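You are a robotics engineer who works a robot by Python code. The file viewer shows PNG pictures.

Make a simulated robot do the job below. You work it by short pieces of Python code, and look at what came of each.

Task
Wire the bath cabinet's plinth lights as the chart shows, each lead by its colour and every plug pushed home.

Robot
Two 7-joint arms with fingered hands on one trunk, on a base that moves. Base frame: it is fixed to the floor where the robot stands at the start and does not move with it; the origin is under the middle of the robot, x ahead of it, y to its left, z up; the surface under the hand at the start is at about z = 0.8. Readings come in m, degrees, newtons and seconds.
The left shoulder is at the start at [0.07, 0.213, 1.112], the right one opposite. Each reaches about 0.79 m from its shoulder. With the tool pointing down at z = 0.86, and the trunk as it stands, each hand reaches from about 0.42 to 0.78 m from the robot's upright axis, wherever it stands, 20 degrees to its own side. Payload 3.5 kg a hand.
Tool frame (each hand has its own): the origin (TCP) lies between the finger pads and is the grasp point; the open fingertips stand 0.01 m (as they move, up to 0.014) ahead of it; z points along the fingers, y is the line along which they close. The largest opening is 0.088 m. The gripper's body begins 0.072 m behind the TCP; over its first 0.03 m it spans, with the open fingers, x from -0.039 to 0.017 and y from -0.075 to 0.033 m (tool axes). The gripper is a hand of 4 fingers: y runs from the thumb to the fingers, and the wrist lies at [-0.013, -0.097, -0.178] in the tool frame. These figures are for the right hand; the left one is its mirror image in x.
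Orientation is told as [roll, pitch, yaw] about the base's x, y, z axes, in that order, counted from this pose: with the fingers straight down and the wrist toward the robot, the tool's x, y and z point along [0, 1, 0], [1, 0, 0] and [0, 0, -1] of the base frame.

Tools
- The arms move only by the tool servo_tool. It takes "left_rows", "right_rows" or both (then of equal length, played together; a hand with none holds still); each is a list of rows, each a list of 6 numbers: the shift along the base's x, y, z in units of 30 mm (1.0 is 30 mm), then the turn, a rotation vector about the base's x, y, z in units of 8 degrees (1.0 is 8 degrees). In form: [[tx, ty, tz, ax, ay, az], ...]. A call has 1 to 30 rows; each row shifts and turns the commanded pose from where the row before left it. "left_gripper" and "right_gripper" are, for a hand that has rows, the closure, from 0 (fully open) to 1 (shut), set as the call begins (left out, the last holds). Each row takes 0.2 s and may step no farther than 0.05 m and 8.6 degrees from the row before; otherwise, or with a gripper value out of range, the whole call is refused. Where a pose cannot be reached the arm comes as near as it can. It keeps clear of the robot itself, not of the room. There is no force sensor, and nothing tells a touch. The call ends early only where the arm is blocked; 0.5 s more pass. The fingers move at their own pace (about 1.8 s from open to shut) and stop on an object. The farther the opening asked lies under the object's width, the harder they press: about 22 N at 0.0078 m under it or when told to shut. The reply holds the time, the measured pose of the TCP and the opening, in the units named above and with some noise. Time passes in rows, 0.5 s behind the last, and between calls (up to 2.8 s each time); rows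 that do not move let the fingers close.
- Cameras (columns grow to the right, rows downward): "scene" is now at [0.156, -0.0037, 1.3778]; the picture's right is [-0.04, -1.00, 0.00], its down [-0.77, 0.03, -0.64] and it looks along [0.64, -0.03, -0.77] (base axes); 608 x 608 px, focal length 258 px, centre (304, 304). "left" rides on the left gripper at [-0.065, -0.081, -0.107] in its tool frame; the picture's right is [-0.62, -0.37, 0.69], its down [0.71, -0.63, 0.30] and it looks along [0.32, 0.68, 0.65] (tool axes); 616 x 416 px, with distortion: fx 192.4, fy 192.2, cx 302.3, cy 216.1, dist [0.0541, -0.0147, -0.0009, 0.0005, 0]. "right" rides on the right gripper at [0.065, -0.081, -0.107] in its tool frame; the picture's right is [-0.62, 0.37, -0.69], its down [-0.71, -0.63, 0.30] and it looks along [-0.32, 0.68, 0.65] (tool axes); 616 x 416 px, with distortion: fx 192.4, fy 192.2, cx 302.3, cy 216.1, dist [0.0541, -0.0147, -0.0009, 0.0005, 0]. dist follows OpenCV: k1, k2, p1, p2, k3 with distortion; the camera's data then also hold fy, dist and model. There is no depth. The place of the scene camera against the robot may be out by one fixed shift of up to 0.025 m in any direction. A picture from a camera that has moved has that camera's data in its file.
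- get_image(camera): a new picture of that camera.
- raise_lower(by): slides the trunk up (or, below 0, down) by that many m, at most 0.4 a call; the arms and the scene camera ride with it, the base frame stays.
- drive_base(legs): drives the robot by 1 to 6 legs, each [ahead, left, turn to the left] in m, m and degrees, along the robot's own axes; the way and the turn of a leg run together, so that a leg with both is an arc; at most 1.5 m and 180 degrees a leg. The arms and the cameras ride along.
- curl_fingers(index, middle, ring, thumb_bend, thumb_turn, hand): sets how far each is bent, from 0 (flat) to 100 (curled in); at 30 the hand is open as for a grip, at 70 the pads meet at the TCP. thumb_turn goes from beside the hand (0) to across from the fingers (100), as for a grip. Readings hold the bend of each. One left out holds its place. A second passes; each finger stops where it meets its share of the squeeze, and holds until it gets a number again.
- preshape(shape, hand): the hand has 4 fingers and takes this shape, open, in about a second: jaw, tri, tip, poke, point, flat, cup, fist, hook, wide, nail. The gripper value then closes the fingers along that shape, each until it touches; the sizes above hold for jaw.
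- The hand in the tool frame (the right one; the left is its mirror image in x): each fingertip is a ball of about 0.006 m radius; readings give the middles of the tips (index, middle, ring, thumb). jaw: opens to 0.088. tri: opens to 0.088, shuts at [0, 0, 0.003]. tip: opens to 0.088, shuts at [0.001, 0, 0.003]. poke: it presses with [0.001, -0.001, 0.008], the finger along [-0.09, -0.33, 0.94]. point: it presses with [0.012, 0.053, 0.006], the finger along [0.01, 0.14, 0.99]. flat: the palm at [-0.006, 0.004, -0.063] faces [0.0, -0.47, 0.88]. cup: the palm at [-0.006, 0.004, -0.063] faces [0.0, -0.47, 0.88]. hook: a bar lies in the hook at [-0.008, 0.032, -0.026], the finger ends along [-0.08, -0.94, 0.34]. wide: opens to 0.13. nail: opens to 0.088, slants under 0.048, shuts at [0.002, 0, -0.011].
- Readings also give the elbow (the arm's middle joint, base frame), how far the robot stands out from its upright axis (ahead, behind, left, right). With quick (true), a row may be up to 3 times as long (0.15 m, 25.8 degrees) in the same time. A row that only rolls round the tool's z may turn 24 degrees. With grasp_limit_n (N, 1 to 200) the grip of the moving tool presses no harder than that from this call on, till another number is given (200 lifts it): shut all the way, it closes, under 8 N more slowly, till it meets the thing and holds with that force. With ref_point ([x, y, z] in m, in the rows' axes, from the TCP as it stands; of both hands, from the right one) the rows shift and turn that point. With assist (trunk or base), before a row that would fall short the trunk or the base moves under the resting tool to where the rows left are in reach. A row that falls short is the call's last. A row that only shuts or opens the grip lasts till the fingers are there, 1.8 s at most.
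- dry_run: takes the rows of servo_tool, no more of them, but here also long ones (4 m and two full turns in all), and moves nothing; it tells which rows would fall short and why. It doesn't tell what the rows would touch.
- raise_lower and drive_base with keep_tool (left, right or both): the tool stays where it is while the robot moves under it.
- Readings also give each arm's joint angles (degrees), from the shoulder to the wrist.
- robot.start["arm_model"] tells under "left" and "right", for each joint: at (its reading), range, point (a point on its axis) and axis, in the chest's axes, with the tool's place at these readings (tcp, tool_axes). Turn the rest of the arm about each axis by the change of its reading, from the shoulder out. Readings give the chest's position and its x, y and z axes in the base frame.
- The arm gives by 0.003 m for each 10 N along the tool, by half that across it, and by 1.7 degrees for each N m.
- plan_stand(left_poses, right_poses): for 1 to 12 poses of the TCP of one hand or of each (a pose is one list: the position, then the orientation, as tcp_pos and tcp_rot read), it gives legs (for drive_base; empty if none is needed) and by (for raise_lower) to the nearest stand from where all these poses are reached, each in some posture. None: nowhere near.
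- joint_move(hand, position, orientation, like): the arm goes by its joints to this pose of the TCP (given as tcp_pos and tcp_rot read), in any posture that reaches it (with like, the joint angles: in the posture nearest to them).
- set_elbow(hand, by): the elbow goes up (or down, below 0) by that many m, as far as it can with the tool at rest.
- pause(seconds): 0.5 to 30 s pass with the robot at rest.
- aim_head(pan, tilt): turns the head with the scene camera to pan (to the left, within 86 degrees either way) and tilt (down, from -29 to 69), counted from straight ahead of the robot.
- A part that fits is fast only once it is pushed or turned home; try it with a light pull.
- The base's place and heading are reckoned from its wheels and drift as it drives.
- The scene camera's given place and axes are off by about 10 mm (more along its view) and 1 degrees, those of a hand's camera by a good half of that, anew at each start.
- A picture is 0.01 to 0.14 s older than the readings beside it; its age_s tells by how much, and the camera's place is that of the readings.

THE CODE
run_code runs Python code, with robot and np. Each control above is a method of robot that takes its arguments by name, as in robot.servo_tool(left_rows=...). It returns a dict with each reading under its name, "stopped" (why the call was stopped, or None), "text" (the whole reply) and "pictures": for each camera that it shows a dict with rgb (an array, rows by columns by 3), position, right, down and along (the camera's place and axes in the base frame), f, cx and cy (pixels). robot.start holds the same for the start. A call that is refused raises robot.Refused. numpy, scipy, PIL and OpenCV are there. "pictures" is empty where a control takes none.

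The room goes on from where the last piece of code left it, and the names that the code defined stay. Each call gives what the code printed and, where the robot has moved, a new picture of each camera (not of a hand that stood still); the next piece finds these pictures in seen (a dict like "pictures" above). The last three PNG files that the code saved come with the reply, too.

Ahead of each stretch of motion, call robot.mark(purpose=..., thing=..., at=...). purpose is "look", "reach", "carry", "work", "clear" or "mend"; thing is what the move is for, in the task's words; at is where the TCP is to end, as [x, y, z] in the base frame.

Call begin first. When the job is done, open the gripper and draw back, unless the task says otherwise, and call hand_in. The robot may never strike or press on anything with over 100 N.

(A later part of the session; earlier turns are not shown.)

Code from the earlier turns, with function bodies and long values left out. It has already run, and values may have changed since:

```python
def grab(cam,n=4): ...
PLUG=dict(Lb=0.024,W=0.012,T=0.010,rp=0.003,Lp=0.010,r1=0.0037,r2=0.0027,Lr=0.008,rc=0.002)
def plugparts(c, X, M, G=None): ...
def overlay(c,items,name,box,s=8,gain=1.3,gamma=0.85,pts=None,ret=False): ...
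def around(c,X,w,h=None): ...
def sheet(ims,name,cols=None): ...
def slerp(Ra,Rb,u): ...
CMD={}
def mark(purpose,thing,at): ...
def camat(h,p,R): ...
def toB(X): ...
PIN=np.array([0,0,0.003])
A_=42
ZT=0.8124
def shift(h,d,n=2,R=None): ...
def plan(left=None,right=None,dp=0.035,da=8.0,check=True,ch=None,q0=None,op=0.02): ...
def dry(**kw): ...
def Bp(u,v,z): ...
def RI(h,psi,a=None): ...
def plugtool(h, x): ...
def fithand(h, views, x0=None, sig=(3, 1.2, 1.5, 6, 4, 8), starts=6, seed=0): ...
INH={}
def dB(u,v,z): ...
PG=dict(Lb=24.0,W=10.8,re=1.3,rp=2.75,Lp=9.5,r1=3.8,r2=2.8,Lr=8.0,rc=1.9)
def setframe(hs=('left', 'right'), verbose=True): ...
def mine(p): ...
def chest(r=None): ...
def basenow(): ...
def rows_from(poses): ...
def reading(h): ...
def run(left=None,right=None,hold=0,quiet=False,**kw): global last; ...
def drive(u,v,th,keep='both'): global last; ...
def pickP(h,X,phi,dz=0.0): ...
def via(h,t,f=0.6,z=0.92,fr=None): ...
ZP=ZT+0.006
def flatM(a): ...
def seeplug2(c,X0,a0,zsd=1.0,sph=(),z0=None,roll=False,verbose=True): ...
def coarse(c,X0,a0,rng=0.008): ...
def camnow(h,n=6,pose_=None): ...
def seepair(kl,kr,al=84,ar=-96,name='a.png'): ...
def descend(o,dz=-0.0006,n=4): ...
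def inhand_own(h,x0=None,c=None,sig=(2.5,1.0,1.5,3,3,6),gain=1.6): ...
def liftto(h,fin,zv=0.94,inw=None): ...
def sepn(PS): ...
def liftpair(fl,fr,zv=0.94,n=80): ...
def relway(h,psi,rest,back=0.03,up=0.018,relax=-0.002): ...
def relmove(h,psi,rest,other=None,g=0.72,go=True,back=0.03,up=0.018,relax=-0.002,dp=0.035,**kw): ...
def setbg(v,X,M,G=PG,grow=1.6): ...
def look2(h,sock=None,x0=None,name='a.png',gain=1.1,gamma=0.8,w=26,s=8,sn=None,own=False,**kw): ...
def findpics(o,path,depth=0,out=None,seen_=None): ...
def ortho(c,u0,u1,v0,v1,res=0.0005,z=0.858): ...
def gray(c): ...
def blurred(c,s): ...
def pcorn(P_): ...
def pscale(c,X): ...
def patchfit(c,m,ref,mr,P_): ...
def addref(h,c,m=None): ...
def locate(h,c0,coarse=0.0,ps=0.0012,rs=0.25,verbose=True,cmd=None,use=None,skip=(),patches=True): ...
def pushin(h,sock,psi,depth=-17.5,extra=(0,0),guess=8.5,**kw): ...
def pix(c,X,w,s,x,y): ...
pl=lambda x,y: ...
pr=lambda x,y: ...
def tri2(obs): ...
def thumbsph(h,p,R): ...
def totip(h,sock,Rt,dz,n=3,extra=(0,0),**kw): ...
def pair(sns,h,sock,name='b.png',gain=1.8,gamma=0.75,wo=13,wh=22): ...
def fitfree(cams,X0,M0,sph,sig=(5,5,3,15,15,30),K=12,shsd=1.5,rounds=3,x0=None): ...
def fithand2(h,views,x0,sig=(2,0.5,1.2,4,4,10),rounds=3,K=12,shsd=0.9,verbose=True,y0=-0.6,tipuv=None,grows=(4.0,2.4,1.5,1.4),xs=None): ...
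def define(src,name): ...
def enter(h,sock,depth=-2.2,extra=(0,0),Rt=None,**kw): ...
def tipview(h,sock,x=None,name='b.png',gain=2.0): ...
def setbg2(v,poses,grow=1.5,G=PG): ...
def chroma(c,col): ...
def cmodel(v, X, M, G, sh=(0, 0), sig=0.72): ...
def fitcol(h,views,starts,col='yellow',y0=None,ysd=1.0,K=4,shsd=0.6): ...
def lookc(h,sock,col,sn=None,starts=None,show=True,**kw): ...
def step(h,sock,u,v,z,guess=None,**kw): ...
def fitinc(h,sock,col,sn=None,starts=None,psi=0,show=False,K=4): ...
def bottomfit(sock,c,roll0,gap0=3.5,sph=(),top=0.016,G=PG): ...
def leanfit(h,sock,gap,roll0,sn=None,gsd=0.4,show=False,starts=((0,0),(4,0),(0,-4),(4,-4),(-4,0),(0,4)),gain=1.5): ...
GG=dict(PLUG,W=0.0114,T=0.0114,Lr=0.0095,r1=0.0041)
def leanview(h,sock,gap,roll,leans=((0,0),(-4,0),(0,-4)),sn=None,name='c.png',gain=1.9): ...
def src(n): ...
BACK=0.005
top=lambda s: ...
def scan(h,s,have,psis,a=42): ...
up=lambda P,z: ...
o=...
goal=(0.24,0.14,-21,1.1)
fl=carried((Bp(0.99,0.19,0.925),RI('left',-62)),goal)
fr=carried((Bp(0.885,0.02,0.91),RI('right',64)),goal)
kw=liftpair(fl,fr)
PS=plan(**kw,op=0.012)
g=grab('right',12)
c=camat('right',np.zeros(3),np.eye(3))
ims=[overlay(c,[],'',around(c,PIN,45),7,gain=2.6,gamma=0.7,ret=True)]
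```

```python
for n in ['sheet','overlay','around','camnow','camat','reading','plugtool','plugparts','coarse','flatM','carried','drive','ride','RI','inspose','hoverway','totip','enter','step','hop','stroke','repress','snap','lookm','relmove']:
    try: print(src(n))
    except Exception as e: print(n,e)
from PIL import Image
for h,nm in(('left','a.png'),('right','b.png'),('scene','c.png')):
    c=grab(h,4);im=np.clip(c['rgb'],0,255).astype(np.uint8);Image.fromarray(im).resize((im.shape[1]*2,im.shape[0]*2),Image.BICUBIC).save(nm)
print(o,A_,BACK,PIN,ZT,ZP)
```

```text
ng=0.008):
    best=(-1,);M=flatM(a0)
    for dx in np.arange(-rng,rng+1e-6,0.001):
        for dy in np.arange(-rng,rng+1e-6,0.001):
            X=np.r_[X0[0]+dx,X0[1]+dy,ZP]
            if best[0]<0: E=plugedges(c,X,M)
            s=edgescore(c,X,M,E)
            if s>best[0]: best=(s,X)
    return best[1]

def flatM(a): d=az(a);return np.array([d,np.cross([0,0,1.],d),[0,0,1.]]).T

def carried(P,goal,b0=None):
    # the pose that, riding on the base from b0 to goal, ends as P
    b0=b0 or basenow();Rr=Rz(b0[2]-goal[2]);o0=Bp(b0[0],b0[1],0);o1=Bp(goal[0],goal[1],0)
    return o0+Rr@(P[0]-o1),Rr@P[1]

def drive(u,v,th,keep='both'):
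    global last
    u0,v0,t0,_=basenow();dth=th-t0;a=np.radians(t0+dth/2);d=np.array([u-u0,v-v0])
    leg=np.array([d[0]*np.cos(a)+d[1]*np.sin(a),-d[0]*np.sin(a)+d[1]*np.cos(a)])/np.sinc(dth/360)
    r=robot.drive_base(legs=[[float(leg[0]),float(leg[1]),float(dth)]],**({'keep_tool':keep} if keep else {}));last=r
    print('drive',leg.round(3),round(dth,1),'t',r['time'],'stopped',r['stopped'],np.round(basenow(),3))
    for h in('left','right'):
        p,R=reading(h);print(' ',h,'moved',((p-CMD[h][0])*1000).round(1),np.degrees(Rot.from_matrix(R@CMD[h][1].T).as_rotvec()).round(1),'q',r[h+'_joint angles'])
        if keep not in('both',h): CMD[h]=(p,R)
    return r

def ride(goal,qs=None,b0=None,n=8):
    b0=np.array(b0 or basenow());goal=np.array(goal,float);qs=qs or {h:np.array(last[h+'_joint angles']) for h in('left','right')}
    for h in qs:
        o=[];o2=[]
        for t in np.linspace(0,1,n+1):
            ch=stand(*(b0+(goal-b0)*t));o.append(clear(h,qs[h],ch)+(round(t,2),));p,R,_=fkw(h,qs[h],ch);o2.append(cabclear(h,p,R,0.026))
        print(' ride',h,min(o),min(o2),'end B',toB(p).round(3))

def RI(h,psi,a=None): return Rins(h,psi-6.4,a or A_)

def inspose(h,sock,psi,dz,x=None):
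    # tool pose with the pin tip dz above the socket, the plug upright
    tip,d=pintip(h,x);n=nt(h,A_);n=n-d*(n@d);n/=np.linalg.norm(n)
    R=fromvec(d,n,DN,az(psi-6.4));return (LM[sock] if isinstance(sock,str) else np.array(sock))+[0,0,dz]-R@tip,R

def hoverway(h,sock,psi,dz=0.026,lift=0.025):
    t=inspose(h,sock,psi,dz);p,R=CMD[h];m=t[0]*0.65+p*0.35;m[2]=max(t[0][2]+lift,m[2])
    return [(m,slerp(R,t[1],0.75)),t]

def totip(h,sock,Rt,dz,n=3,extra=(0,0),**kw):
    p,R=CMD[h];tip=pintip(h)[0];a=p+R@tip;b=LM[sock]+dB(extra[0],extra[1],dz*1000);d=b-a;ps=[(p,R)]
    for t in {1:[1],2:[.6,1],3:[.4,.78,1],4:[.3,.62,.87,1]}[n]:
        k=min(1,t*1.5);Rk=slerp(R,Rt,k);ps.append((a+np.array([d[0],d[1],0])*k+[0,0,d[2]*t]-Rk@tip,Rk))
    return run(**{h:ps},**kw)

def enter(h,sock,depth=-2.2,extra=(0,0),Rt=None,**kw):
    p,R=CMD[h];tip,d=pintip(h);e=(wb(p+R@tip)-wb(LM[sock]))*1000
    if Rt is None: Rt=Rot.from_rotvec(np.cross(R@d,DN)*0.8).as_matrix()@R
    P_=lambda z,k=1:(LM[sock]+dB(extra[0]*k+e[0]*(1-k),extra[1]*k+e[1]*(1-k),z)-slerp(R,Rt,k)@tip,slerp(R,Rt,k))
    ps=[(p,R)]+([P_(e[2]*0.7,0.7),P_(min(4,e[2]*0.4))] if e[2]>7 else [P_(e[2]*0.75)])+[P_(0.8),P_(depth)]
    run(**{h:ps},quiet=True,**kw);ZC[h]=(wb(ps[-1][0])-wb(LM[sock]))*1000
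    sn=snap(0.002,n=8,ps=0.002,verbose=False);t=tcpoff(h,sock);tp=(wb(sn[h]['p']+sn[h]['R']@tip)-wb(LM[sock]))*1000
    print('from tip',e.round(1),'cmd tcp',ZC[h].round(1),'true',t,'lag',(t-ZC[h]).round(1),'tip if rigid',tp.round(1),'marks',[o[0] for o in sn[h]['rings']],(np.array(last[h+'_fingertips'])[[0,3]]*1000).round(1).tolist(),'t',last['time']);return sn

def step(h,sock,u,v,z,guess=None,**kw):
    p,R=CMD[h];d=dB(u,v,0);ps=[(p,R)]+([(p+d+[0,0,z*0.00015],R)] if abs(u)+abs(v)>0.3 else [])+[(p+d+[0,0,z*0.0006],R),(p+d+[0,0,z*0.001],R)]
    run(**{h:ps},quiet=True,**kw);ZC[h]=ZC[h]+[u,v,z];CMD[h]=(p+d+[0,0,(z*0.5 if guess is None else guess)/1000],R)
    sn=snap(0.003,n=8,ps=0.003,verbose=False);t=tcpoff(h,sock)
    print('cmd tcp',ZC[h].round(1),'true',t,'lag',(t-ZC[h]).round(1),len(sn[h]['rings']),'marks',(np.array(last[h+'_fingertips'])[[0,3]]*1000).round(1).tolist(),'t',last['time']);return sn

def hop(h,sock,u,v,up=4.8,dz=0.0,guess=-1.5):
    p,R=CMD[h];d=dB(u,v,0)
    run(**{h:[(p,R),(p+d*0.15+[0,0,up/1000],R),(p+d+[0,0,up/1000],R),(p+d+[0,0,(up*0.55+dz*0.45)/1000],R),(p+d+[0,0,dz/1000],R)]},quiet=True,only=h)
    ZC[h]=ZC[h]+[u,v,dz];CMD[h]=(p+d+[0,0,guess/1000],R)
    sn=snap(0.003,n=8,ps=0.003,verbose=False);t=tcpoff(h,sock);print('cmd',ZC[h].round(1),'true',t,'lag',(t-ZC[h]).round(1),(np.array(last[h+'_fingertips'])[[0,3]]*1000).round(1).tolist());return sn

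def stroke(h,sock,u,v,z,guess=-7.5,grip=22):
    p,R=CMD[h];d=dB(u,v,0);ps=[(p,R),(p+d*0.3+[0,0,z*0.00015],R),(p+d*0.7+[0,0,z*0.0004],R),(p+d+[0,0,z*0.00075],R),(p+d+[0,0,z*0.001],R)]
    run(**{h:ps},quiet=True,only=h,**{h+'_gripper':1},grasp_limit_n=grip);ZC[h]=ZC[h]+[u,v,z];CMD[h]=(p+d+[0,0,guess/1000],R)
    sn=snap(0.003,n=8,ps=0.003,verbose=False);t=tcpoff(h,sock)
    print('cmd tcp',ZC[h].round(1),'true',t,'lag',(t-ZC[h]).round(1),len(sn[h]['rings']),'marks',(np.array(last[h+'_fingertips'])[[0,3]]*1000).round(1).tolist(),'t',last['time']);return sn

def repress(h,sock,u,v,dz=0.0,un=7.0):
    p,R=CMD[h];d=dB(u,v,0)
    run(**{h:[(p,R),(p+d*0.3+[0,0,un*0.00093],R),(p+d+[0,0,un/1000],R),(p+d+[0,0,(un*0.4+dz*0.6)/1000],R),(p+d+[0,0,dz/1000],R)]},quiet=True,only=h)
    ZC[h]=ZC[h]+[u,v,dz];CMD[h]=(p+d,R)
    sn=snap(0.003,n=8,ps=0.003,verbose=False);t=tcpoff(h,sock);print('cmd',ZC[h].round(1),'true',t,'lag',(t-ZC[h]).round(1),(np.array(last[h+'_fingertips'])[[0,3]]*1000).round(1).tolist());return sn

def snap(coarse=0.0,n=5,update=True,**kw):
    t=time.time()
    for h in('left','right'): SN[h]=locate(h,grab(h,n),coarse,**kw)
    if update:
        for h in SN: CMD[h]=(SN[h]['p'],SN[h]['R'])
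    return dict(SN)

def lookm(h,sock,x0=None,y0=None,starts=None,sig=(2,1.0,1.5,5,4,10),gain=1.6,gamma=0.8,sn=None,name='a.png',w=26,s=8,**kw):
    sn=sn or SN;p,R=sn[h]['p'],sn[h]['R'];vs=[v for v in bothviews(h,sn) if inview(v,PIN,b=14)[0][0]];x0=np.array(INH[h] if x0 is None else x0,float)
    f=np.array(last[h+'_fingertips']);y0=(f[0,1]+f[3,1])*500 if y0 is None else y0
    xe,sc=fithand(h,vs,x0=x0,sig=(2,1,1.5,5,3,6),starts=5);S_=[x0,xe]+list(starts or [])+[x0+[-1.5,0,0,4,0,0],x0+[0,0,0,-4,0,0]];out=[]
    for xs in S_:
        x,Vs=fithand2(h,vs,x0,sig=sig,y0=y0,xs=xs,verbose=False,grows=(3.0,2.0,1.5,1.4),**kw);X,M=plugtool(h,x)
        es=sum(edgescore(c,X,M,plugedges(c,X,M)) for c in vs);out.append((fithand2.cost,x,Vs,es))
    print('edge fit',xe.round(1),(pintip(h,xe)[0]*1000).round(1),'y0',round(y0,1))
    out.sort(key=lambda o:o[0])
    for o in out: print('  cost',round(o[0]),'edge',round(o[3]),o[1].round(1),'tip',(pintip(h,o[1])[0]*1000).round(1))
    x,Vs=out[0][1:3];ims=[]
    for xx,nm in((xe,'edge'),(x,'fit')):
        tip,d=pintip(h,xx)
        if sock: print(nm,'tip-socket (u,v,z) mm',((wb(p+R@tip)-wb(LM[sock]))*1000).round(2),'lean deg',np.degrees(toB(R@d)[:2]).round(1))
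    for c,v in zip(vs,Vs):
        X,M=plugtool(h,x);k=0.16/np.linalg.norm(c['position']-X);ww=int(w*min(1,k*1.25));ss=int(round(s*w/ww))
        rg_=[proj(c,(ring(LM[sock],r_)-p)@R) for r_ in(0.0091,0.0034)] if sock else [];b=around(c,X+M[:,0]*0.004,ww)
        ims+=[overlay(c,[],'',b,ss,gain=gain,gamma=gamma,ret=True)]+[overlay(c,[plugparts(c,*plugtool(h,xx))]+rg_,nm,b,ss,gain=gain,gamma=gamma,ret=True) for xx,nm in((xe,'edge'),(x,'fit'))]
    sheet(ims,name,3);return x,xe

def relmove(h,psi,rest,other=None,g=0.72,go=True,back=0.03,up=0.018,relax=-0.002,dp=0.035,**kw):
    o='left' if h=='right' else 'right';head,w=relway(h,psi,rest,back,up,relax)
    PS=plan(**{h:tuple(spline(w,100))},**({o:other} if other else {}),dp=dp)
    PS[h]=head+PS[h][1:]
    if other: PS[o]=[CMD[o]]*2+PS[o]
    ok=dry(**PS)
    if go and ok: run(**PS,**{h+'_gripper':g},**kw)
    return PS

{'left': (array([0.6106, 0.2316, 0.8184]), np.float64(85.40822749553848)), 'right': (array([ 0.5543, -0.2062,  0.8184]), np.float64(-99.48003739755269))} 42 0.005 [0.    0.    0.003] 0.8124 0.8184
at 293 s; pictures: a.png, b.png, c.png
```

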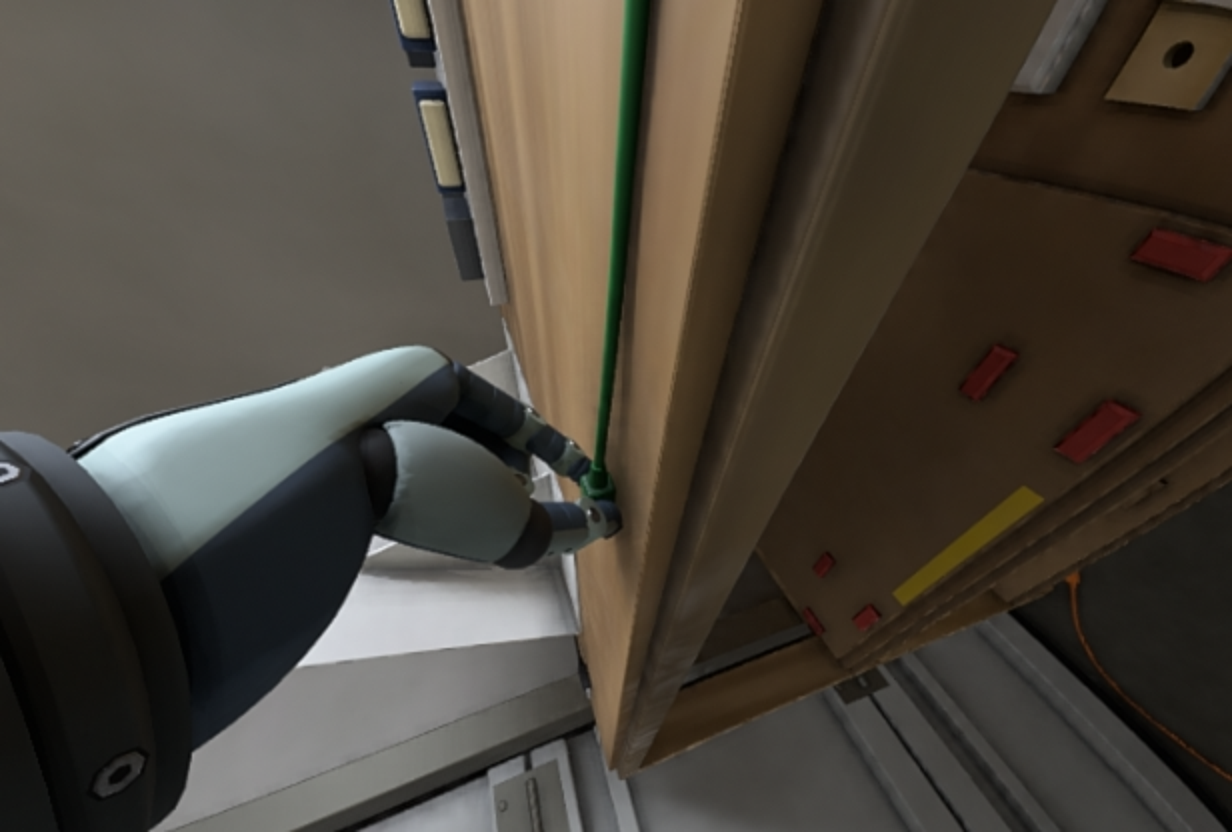

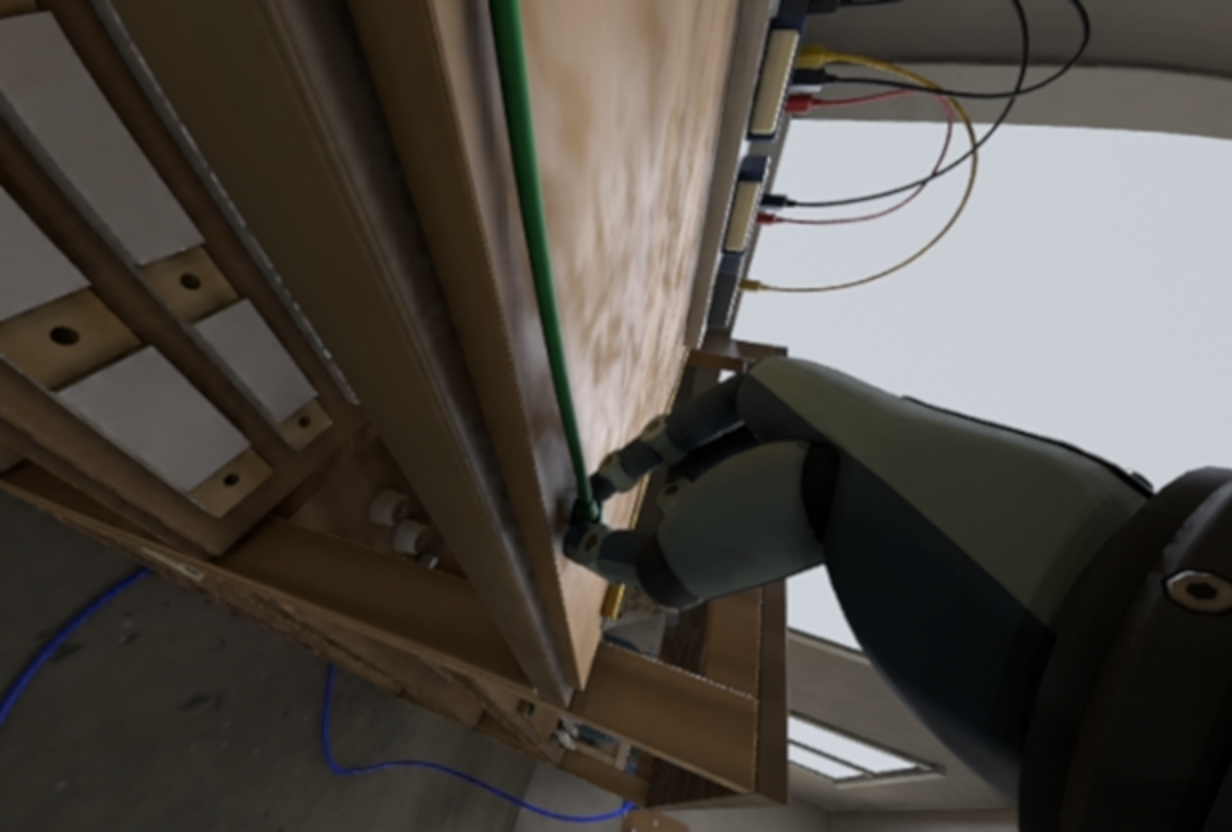

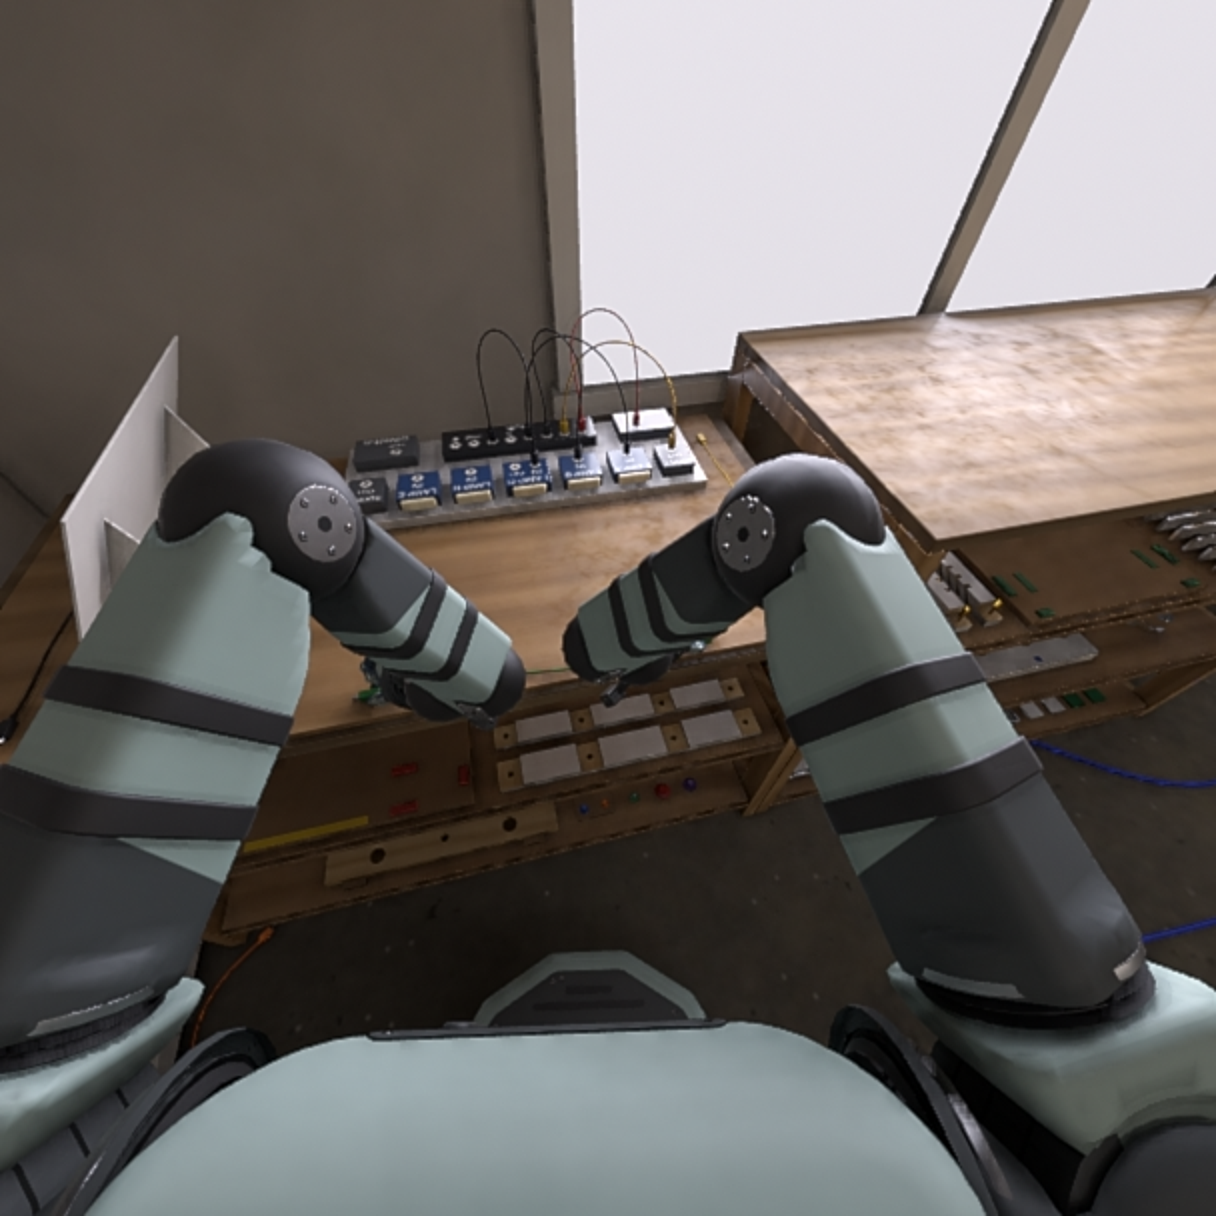

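```python
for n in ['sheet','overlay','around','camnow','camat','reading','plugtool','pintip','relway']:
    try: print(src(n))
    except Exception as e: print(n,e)
ims=[]
for h in('left','right'):
    c=camnow(h);p,R=reading(h)
    ims.append(overlay(c,[],'',around(c,p,40),9,gain=2.2,gamma=0.7,ret=True))
    print(h,toB(p).round(4),toB(CMD[h][0]).round(4),(np.array(last[h+'_fingertips'])*1000).round(1).tolist())
sheet(ims,'a.png',2)
print([k for k in last.keys()])
```

```text
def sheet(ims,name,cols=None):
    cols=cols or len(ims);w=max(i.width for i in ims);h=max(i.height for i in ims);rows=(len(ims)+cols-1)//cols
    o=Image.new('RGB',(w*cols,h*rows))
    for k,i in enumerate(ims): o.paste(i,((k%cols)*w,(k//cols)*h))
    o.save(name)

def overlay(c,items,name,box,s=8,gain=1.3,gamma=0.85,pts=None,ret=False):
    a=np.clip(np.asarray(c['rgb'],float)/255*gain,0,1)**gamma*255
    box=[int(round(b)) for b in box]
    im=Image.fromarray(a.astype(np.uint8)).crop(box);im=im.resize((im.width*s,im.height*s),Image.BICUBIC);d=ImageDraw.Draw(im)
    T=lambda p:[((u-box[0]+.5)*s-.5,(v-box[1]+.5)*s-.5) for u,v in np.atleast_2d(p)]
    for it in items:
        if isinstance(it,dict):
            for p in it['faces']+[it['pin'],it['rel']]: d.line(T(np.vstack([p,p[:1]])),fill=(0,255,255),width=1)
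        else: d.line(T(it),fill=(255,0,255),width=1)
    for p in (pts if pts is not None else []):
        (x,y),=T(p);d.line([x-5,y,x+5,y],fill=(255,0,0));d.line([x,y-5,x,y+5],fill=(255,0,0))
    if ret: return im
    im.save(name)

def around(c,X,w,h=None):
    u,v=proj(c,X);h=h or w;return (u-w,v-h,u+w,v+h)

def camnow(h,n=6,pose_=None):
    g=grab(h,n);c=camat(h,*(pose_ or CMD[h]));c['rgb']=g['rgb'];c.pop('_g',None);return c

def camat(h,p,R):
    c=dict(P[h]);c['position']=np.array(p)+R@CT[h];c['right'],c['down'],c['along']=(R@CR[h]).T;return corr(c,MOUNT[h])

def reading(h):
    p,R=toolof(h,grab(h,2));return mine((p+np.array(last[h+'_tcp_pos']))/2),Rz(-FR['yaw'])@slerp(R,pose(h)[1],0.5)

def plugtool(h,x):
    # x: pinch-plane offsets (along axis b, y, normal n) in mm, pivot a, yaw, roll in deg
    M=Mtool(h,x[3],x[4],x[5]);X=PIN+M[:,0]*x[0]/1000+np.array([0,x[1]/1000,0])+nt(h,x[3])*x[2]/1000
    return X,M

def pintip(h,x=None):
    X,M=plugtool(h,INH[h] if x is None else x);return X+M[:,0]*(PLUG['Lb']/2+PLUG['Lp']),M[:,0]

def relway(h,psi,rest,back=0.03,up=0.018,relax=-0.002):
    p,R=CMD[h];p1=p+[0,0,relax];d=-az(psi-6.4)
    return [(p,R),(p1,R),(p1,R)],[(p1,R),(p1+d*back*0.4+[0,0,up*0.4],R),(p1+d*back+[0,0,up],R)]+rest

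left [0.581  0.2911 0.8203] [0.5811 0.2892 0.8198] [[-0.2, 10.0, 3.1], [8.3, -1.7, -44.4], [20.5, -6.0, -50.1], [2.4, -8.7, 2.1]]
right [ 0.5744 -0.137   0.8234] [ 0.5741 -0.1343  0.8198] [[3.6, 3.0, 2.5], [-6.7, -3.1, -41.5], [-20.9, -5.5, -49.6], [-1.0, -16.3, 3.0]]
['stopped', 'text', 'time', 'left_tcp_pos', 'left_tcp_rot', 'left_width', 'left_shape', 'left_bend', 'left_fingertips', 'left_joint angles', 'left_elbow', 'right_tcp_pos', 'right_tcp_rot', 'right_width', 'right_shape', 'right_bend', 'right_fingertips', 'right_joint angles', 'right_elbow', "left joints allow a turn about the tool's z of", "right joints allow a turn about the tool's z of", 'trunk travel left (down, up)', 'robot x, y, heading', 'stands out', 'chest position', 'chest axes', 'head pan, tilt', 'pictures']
at 293 s; pictures: a.png
```

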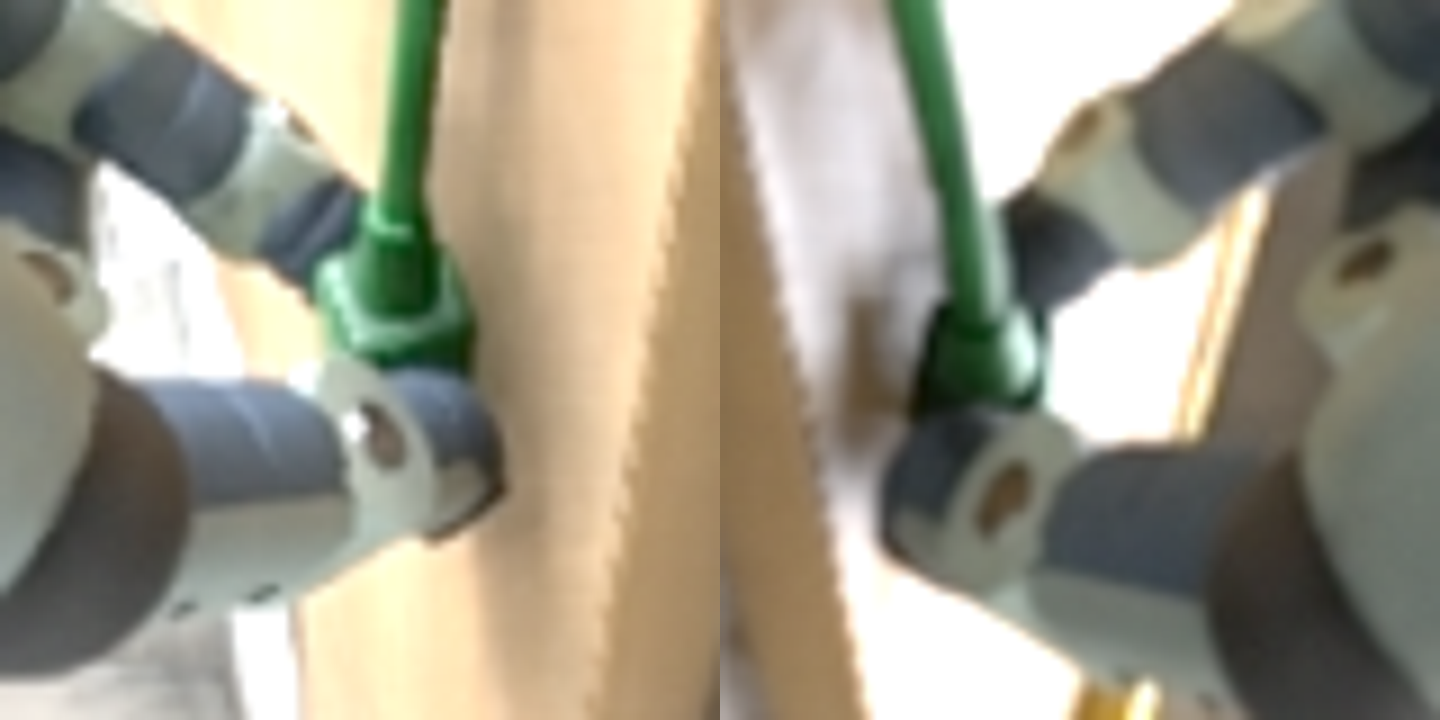

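```python
INH['left']=np.array([5,0.7,0.5,42,0,0.])
p,R=CMD['right']
ps=[(p,R),(p+dB(1,0,7),R),(p+dB(14,0,9),R),(p+dB(26,0,6),R),(p+dB(28,0,3.0),R)]
print(dry(right=ps))
mark('mend','green lead, plug for DIMMER',ps[-1][0])
run(right=ps,only='right')
ims=[]
c=camnow('right');p,R=reading('right')
ims.append(overlay(c,[],'',around(c,p,40),9,gain=2.2,gamma=0.7,ret=True))
sheet(ims,'a.png',1)
```

```text
every row is in reach
True
left cmd B [0.5811 0.2892 0.8198] read-cmd [0.6 2.  0.4] rot [-0.  -0.2 -0. ] tips [[-0.8, 8.8, 3.1], [1.7, -10.1, 3.0]] q [116, -9, 24, 110, 70, 12, 19]
right cmd B [ 0.6021 -0.1343  0.8228] read-cmd [-1.1 -1.6  0.4] rot [-0.   0.1  0. ] tips [[1.9, 4.3, 3.3], [2.5, -16.9, 3.7]] q [112, -12, 29, 89, 63, 18, -11]
t 294.3
at 294 s; pictures: scene, right, a.png
```

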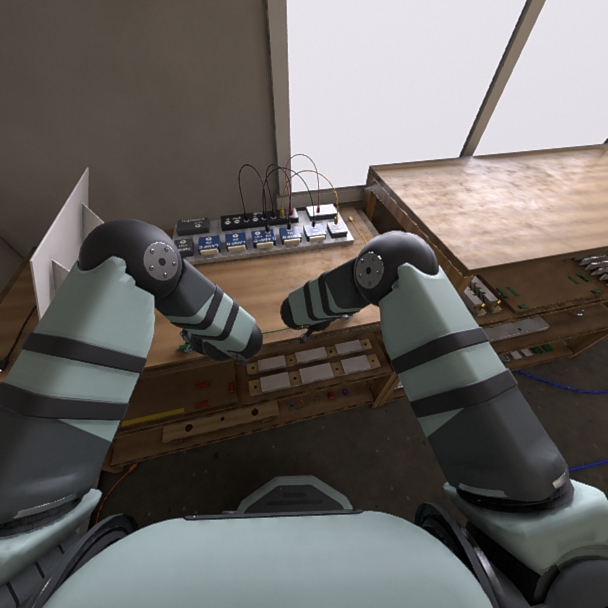

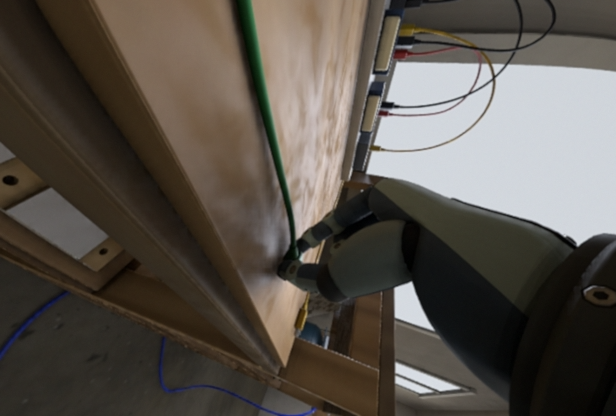

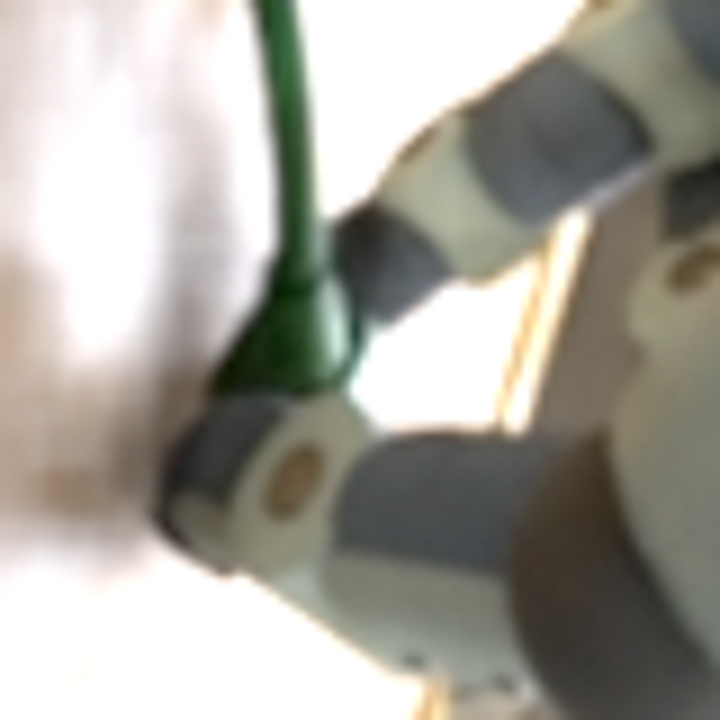

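```python
p,R=CMD['right']
ps=[(p,R),(p,R),(p,R),(p+dB(-2,1,4),R),(p+dB(-5,2,11),R)]
run(right=ps,only='right',right_gripper=0.78)
c=camnow('right');p,R=reading('right')
sheet([overlay(c,[],'',around(c,p,50),8,gain=1.6,gamma=0.8,ret=True)],'a.png',1)
```

```text
left cmd B [0.5811 0.2892 0.8198] read-cmd [0.7 1.6 1.1] rot [ 0.  -0.2 -0. ] tips [[-0.8, 8.8, 3.1], [1.7, -10.1, 3.0]] q [116, -9, 24, 110, 70, 12, 19]
right cmd B [ 0.5971 -0.1323  0.8338] read-cmd [-0.9 -0.7 -0.7] rot [0.1 0.  0. ] tips [[-0.1, 15.1, 2.8], [-0.1, -17.0, 3.1]] q [114, -12, 30, 91, 64, 18, -10]
t 296.6
at 297 s; pictures: scene, right, a.png
```

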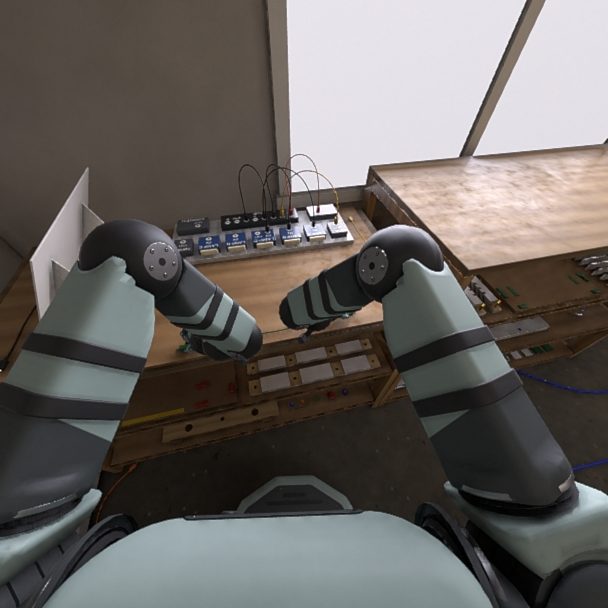

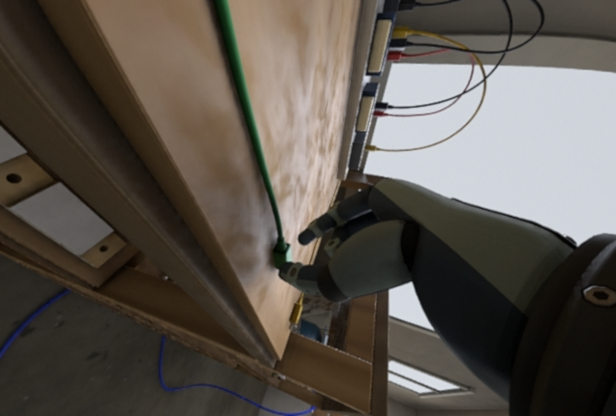

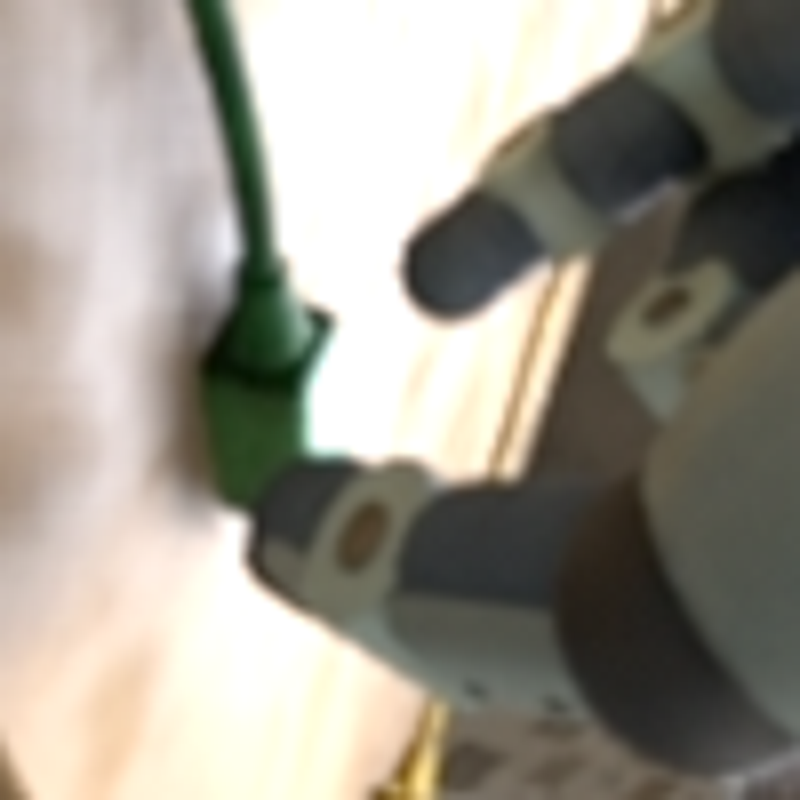

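```python
p,R=reading('right');CMD['right']=(p,slerp(CMD['right'][1],R,0.5));c=camnow('right',8)
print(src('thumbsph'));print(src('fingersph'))
X0=Bp(0.596,-0.142,0.8184)
X=coarse(c,X0,-99)
print(toB(X))
f=np.array(last['right_fingertips'])
sph=[(p+R@f[3],0.0075)]
ims=[]
for a0 in(-92,-100,-108):
    X1,a1,v=seeplug2(c,X,a0,zsd=0.05,sph=sph,roll=True);ims+=v.show(gain=1.5)
    ims.append(overlay(c,[plugparts(c,X1,flatM(a1),GG)],'',around(c,X1,24),9,gain=1.6,gamma=0.8,ret=True))
sheet(ims,'a.png',len(ims)//3)
```

```text
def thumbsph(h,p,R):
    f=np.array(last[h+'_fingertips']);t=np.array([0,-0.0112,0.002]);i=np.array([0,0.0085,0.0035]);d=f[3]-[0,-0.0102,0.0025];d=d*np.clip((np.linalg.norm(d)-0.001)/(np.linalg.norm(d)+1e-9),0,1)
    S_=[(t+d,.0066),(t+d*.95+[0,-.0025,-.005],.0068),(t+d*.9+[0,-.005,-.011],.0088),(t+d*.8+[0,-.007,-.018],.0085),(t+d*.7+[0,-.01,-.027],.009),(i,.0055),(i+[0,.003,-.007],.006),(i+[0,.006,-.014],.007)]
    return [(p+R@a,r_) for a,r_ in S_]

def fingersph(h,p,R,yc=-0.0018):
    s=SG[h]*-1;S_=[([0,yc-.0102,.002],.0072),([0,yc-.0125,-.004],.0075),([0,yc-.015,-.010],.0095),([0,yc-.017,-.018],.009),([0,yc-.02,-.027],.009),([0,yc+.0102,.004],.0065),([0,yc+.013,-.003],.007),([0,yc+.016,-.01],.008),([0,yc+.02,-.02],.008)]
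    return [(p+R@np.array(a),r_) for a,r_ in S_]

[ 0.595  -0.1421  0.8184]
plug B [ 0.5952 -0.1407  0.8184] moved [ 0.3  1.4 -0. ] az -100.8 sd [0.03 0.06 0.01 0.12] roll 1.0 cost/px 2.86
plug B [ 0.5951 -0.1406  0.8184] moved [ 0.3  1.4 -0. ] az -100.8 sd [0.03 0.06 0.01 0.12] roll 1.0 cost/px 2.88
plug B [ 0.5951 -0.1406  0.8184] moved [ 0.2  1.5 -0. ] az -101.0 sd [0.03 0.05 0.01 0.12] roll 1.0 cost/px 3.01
at 297 s; pictures: a.png
```

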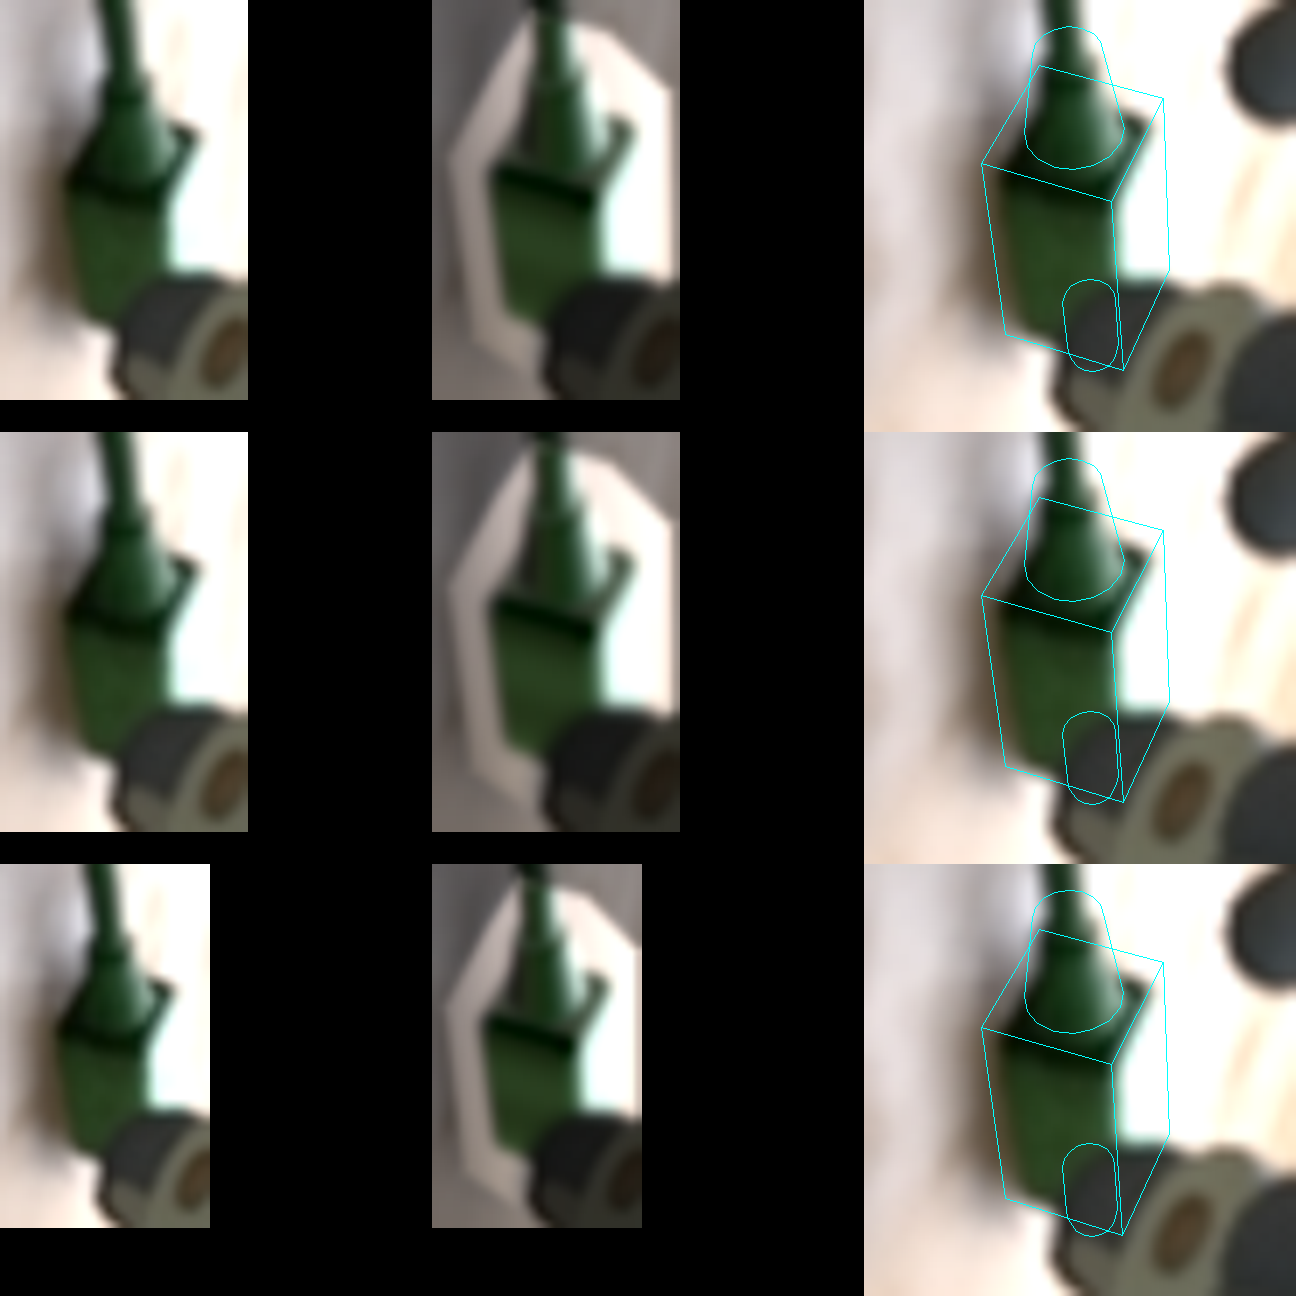

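```python
print(GG,PG,PLUG);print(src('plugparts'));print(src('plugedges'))
ims=[]
for zs in(0.05,3):
    X1,a1,v=seeplug2(c,X,-100,zsd=zs,sph=sph,roll=False);ims+=v.show(gain=1.5)
    ims.append(overlay(c,[plugparts(c,X1,flatM(a1))],'',around(c,X1,24),9,gain=1.6,gamma=0.8,ret=True))
sheet(ims,'a.png',3)
print(toB(c['position']))
```

```text
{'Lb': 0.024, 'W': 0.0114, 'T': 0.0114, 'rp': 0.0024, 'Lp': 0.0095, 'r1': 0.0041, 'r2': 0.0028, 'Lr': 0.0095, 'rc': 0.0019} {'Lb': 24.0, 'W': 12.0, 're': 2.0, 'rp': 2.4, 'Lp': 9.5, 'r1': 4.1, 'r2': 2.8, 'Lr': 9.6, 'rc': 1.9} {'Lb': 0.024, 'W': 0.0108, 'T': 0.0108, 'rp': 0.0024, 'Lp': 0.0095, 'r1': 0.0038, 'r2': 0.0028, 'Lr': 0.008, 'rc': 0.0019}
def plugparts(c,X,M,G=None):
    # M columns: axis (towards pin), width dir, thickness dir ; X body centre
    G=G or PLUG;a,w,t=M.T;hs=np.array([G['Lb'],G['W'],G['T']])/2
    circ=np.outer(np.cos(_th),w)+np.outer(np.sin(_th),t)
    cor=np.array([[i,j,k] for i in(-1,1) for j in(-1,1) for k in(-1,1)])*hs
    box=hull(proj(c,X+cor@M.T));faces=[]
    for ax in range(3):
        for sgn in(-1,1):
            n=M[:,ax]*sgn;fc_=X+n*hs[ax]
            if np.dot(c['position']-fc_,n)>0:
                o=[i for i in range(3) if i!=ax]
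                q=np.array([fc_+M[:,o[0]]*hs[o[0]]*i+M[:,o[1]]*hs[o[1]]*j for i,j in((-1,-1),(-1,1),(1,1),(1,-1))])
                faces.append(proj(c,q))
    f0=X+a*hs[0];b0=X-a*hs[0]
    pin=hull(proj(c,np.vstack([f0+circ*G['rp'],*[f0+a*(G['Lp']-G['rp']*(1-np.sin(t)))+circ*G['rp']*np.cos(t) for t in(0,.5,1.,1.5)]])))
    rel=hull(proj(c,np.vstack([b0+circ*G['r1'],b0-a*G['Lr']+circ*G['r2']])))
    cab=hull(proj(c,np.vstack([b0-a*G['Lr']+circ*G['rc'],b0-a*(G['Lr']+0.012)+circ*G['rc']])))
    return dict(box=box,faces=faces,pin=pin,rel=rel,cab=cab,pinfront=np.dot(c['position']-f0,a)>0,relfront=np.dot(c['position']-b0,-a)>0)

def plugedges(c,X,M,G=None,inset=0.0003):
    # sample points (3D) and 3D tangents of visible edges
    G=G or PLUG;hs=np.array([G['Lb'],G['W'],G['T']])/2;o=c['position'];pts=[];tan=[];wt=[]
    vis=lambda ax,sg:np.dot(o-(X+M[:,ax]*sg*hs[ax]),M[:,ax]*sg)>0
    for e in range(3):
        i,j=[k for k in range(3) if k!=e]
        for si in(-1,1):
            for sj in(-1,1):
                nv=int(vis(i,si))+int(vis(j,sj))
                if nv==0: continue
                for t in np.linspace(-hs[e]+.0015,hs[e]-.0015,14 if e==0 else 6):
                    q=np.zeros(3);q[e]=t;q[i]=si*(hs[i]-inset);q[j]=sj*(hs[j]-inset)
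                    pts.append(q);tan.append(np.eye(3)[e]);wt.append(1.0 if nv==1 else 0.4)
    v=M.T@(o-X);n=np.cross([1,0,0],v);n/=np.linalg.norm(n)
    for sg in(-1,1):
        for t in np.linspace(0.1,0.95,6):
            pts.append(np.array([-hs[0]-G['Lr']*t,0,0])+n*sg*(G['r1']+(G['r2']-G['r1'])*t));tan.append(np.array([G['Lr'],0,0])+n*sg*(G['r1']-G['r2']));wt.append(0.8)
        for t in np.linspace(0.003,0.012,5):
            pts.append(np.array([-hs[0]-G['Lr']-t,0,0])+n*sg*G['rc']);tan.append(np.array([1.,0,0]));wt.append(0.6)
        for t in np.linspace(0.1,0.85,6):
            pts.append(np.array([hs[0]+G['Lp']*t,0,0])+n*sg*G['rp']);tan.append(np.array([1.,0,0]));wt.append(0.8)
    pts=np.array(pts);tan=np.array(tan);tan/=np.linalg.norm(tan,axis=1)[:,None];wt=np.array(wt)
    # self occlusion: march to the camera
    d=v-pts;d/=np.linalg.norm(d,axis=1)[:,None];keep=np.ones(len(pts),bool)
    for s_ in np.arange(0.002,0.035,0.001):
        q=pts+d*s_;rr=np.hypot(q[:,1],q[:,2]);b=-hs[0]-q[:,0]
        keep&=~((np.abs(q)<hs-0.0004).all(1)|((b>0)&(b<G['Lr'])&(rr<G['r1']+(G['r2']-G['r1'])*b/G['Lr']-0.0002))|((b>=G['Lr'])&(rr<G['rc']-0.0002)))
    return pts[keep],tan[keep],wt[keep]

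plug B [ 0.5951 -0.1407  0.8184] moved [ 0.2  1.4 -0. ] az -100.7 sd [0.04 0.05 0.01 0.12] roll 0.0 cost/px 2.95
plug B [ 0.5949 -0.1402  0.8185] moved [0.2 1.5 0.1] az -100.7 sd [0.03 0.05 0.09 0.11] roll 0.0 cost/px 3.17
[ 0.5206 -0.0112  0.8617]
at 297 s; pictures: a.png
```

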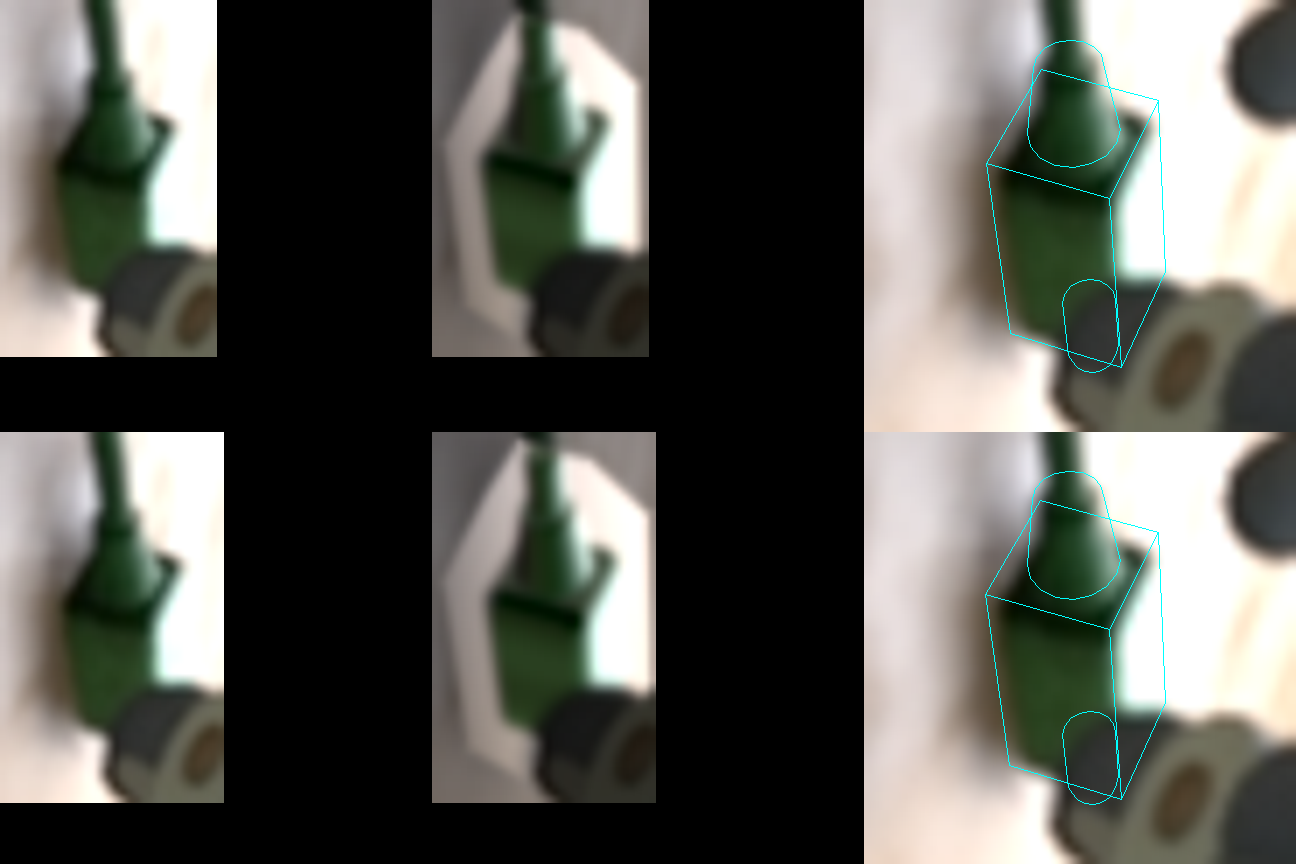

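```python
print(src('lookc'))
import inspect
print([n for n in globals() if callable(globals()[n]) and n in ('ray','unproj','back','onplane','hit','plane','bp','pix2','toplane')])
ims=[]
for a in(-100.7,-96,-92):
  for dv in(0,-0.004):
    Xa=X1.copy();Xa[2]=ZP;ray_=(Xa-c['position']);ray_[2]=0;ray_/=np.linalg.norm(ray_);Xa=Xa-ray_*dv
    ims.append(overlay(c,[plugparts(c,Xa,flatM(a))],'',around(c,X1,24),9,gain=1.1,gamma=0.8,ret=True))
sheet(ims,'a.png',2)
sheet([overlay(c,[],'',around(c,X1,24),18,gain=1.0,gamma=0.8,ret=True)],'b.png')
```

```text
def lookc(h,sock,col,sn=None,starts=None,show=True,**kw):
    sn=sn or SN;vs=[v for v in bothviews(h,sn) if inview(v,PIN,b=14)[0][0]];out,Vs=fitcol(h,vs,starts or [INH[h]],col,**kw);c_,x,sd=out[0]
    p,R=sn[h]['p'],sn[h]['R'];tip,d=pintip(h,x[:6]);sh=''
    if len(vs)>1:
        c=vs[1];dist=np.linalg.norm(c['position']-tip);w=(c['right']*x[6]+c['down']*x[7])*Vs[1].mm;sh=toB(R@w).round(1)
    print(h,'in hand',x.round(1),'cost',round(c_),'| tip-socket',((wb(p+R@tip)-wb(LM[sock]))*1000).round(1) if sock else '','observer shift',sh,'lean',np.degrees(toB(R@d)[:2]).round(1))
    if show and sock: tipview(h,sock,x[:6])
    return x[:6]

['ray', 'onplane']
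at 297 s; pictures: a.png, b.png
```

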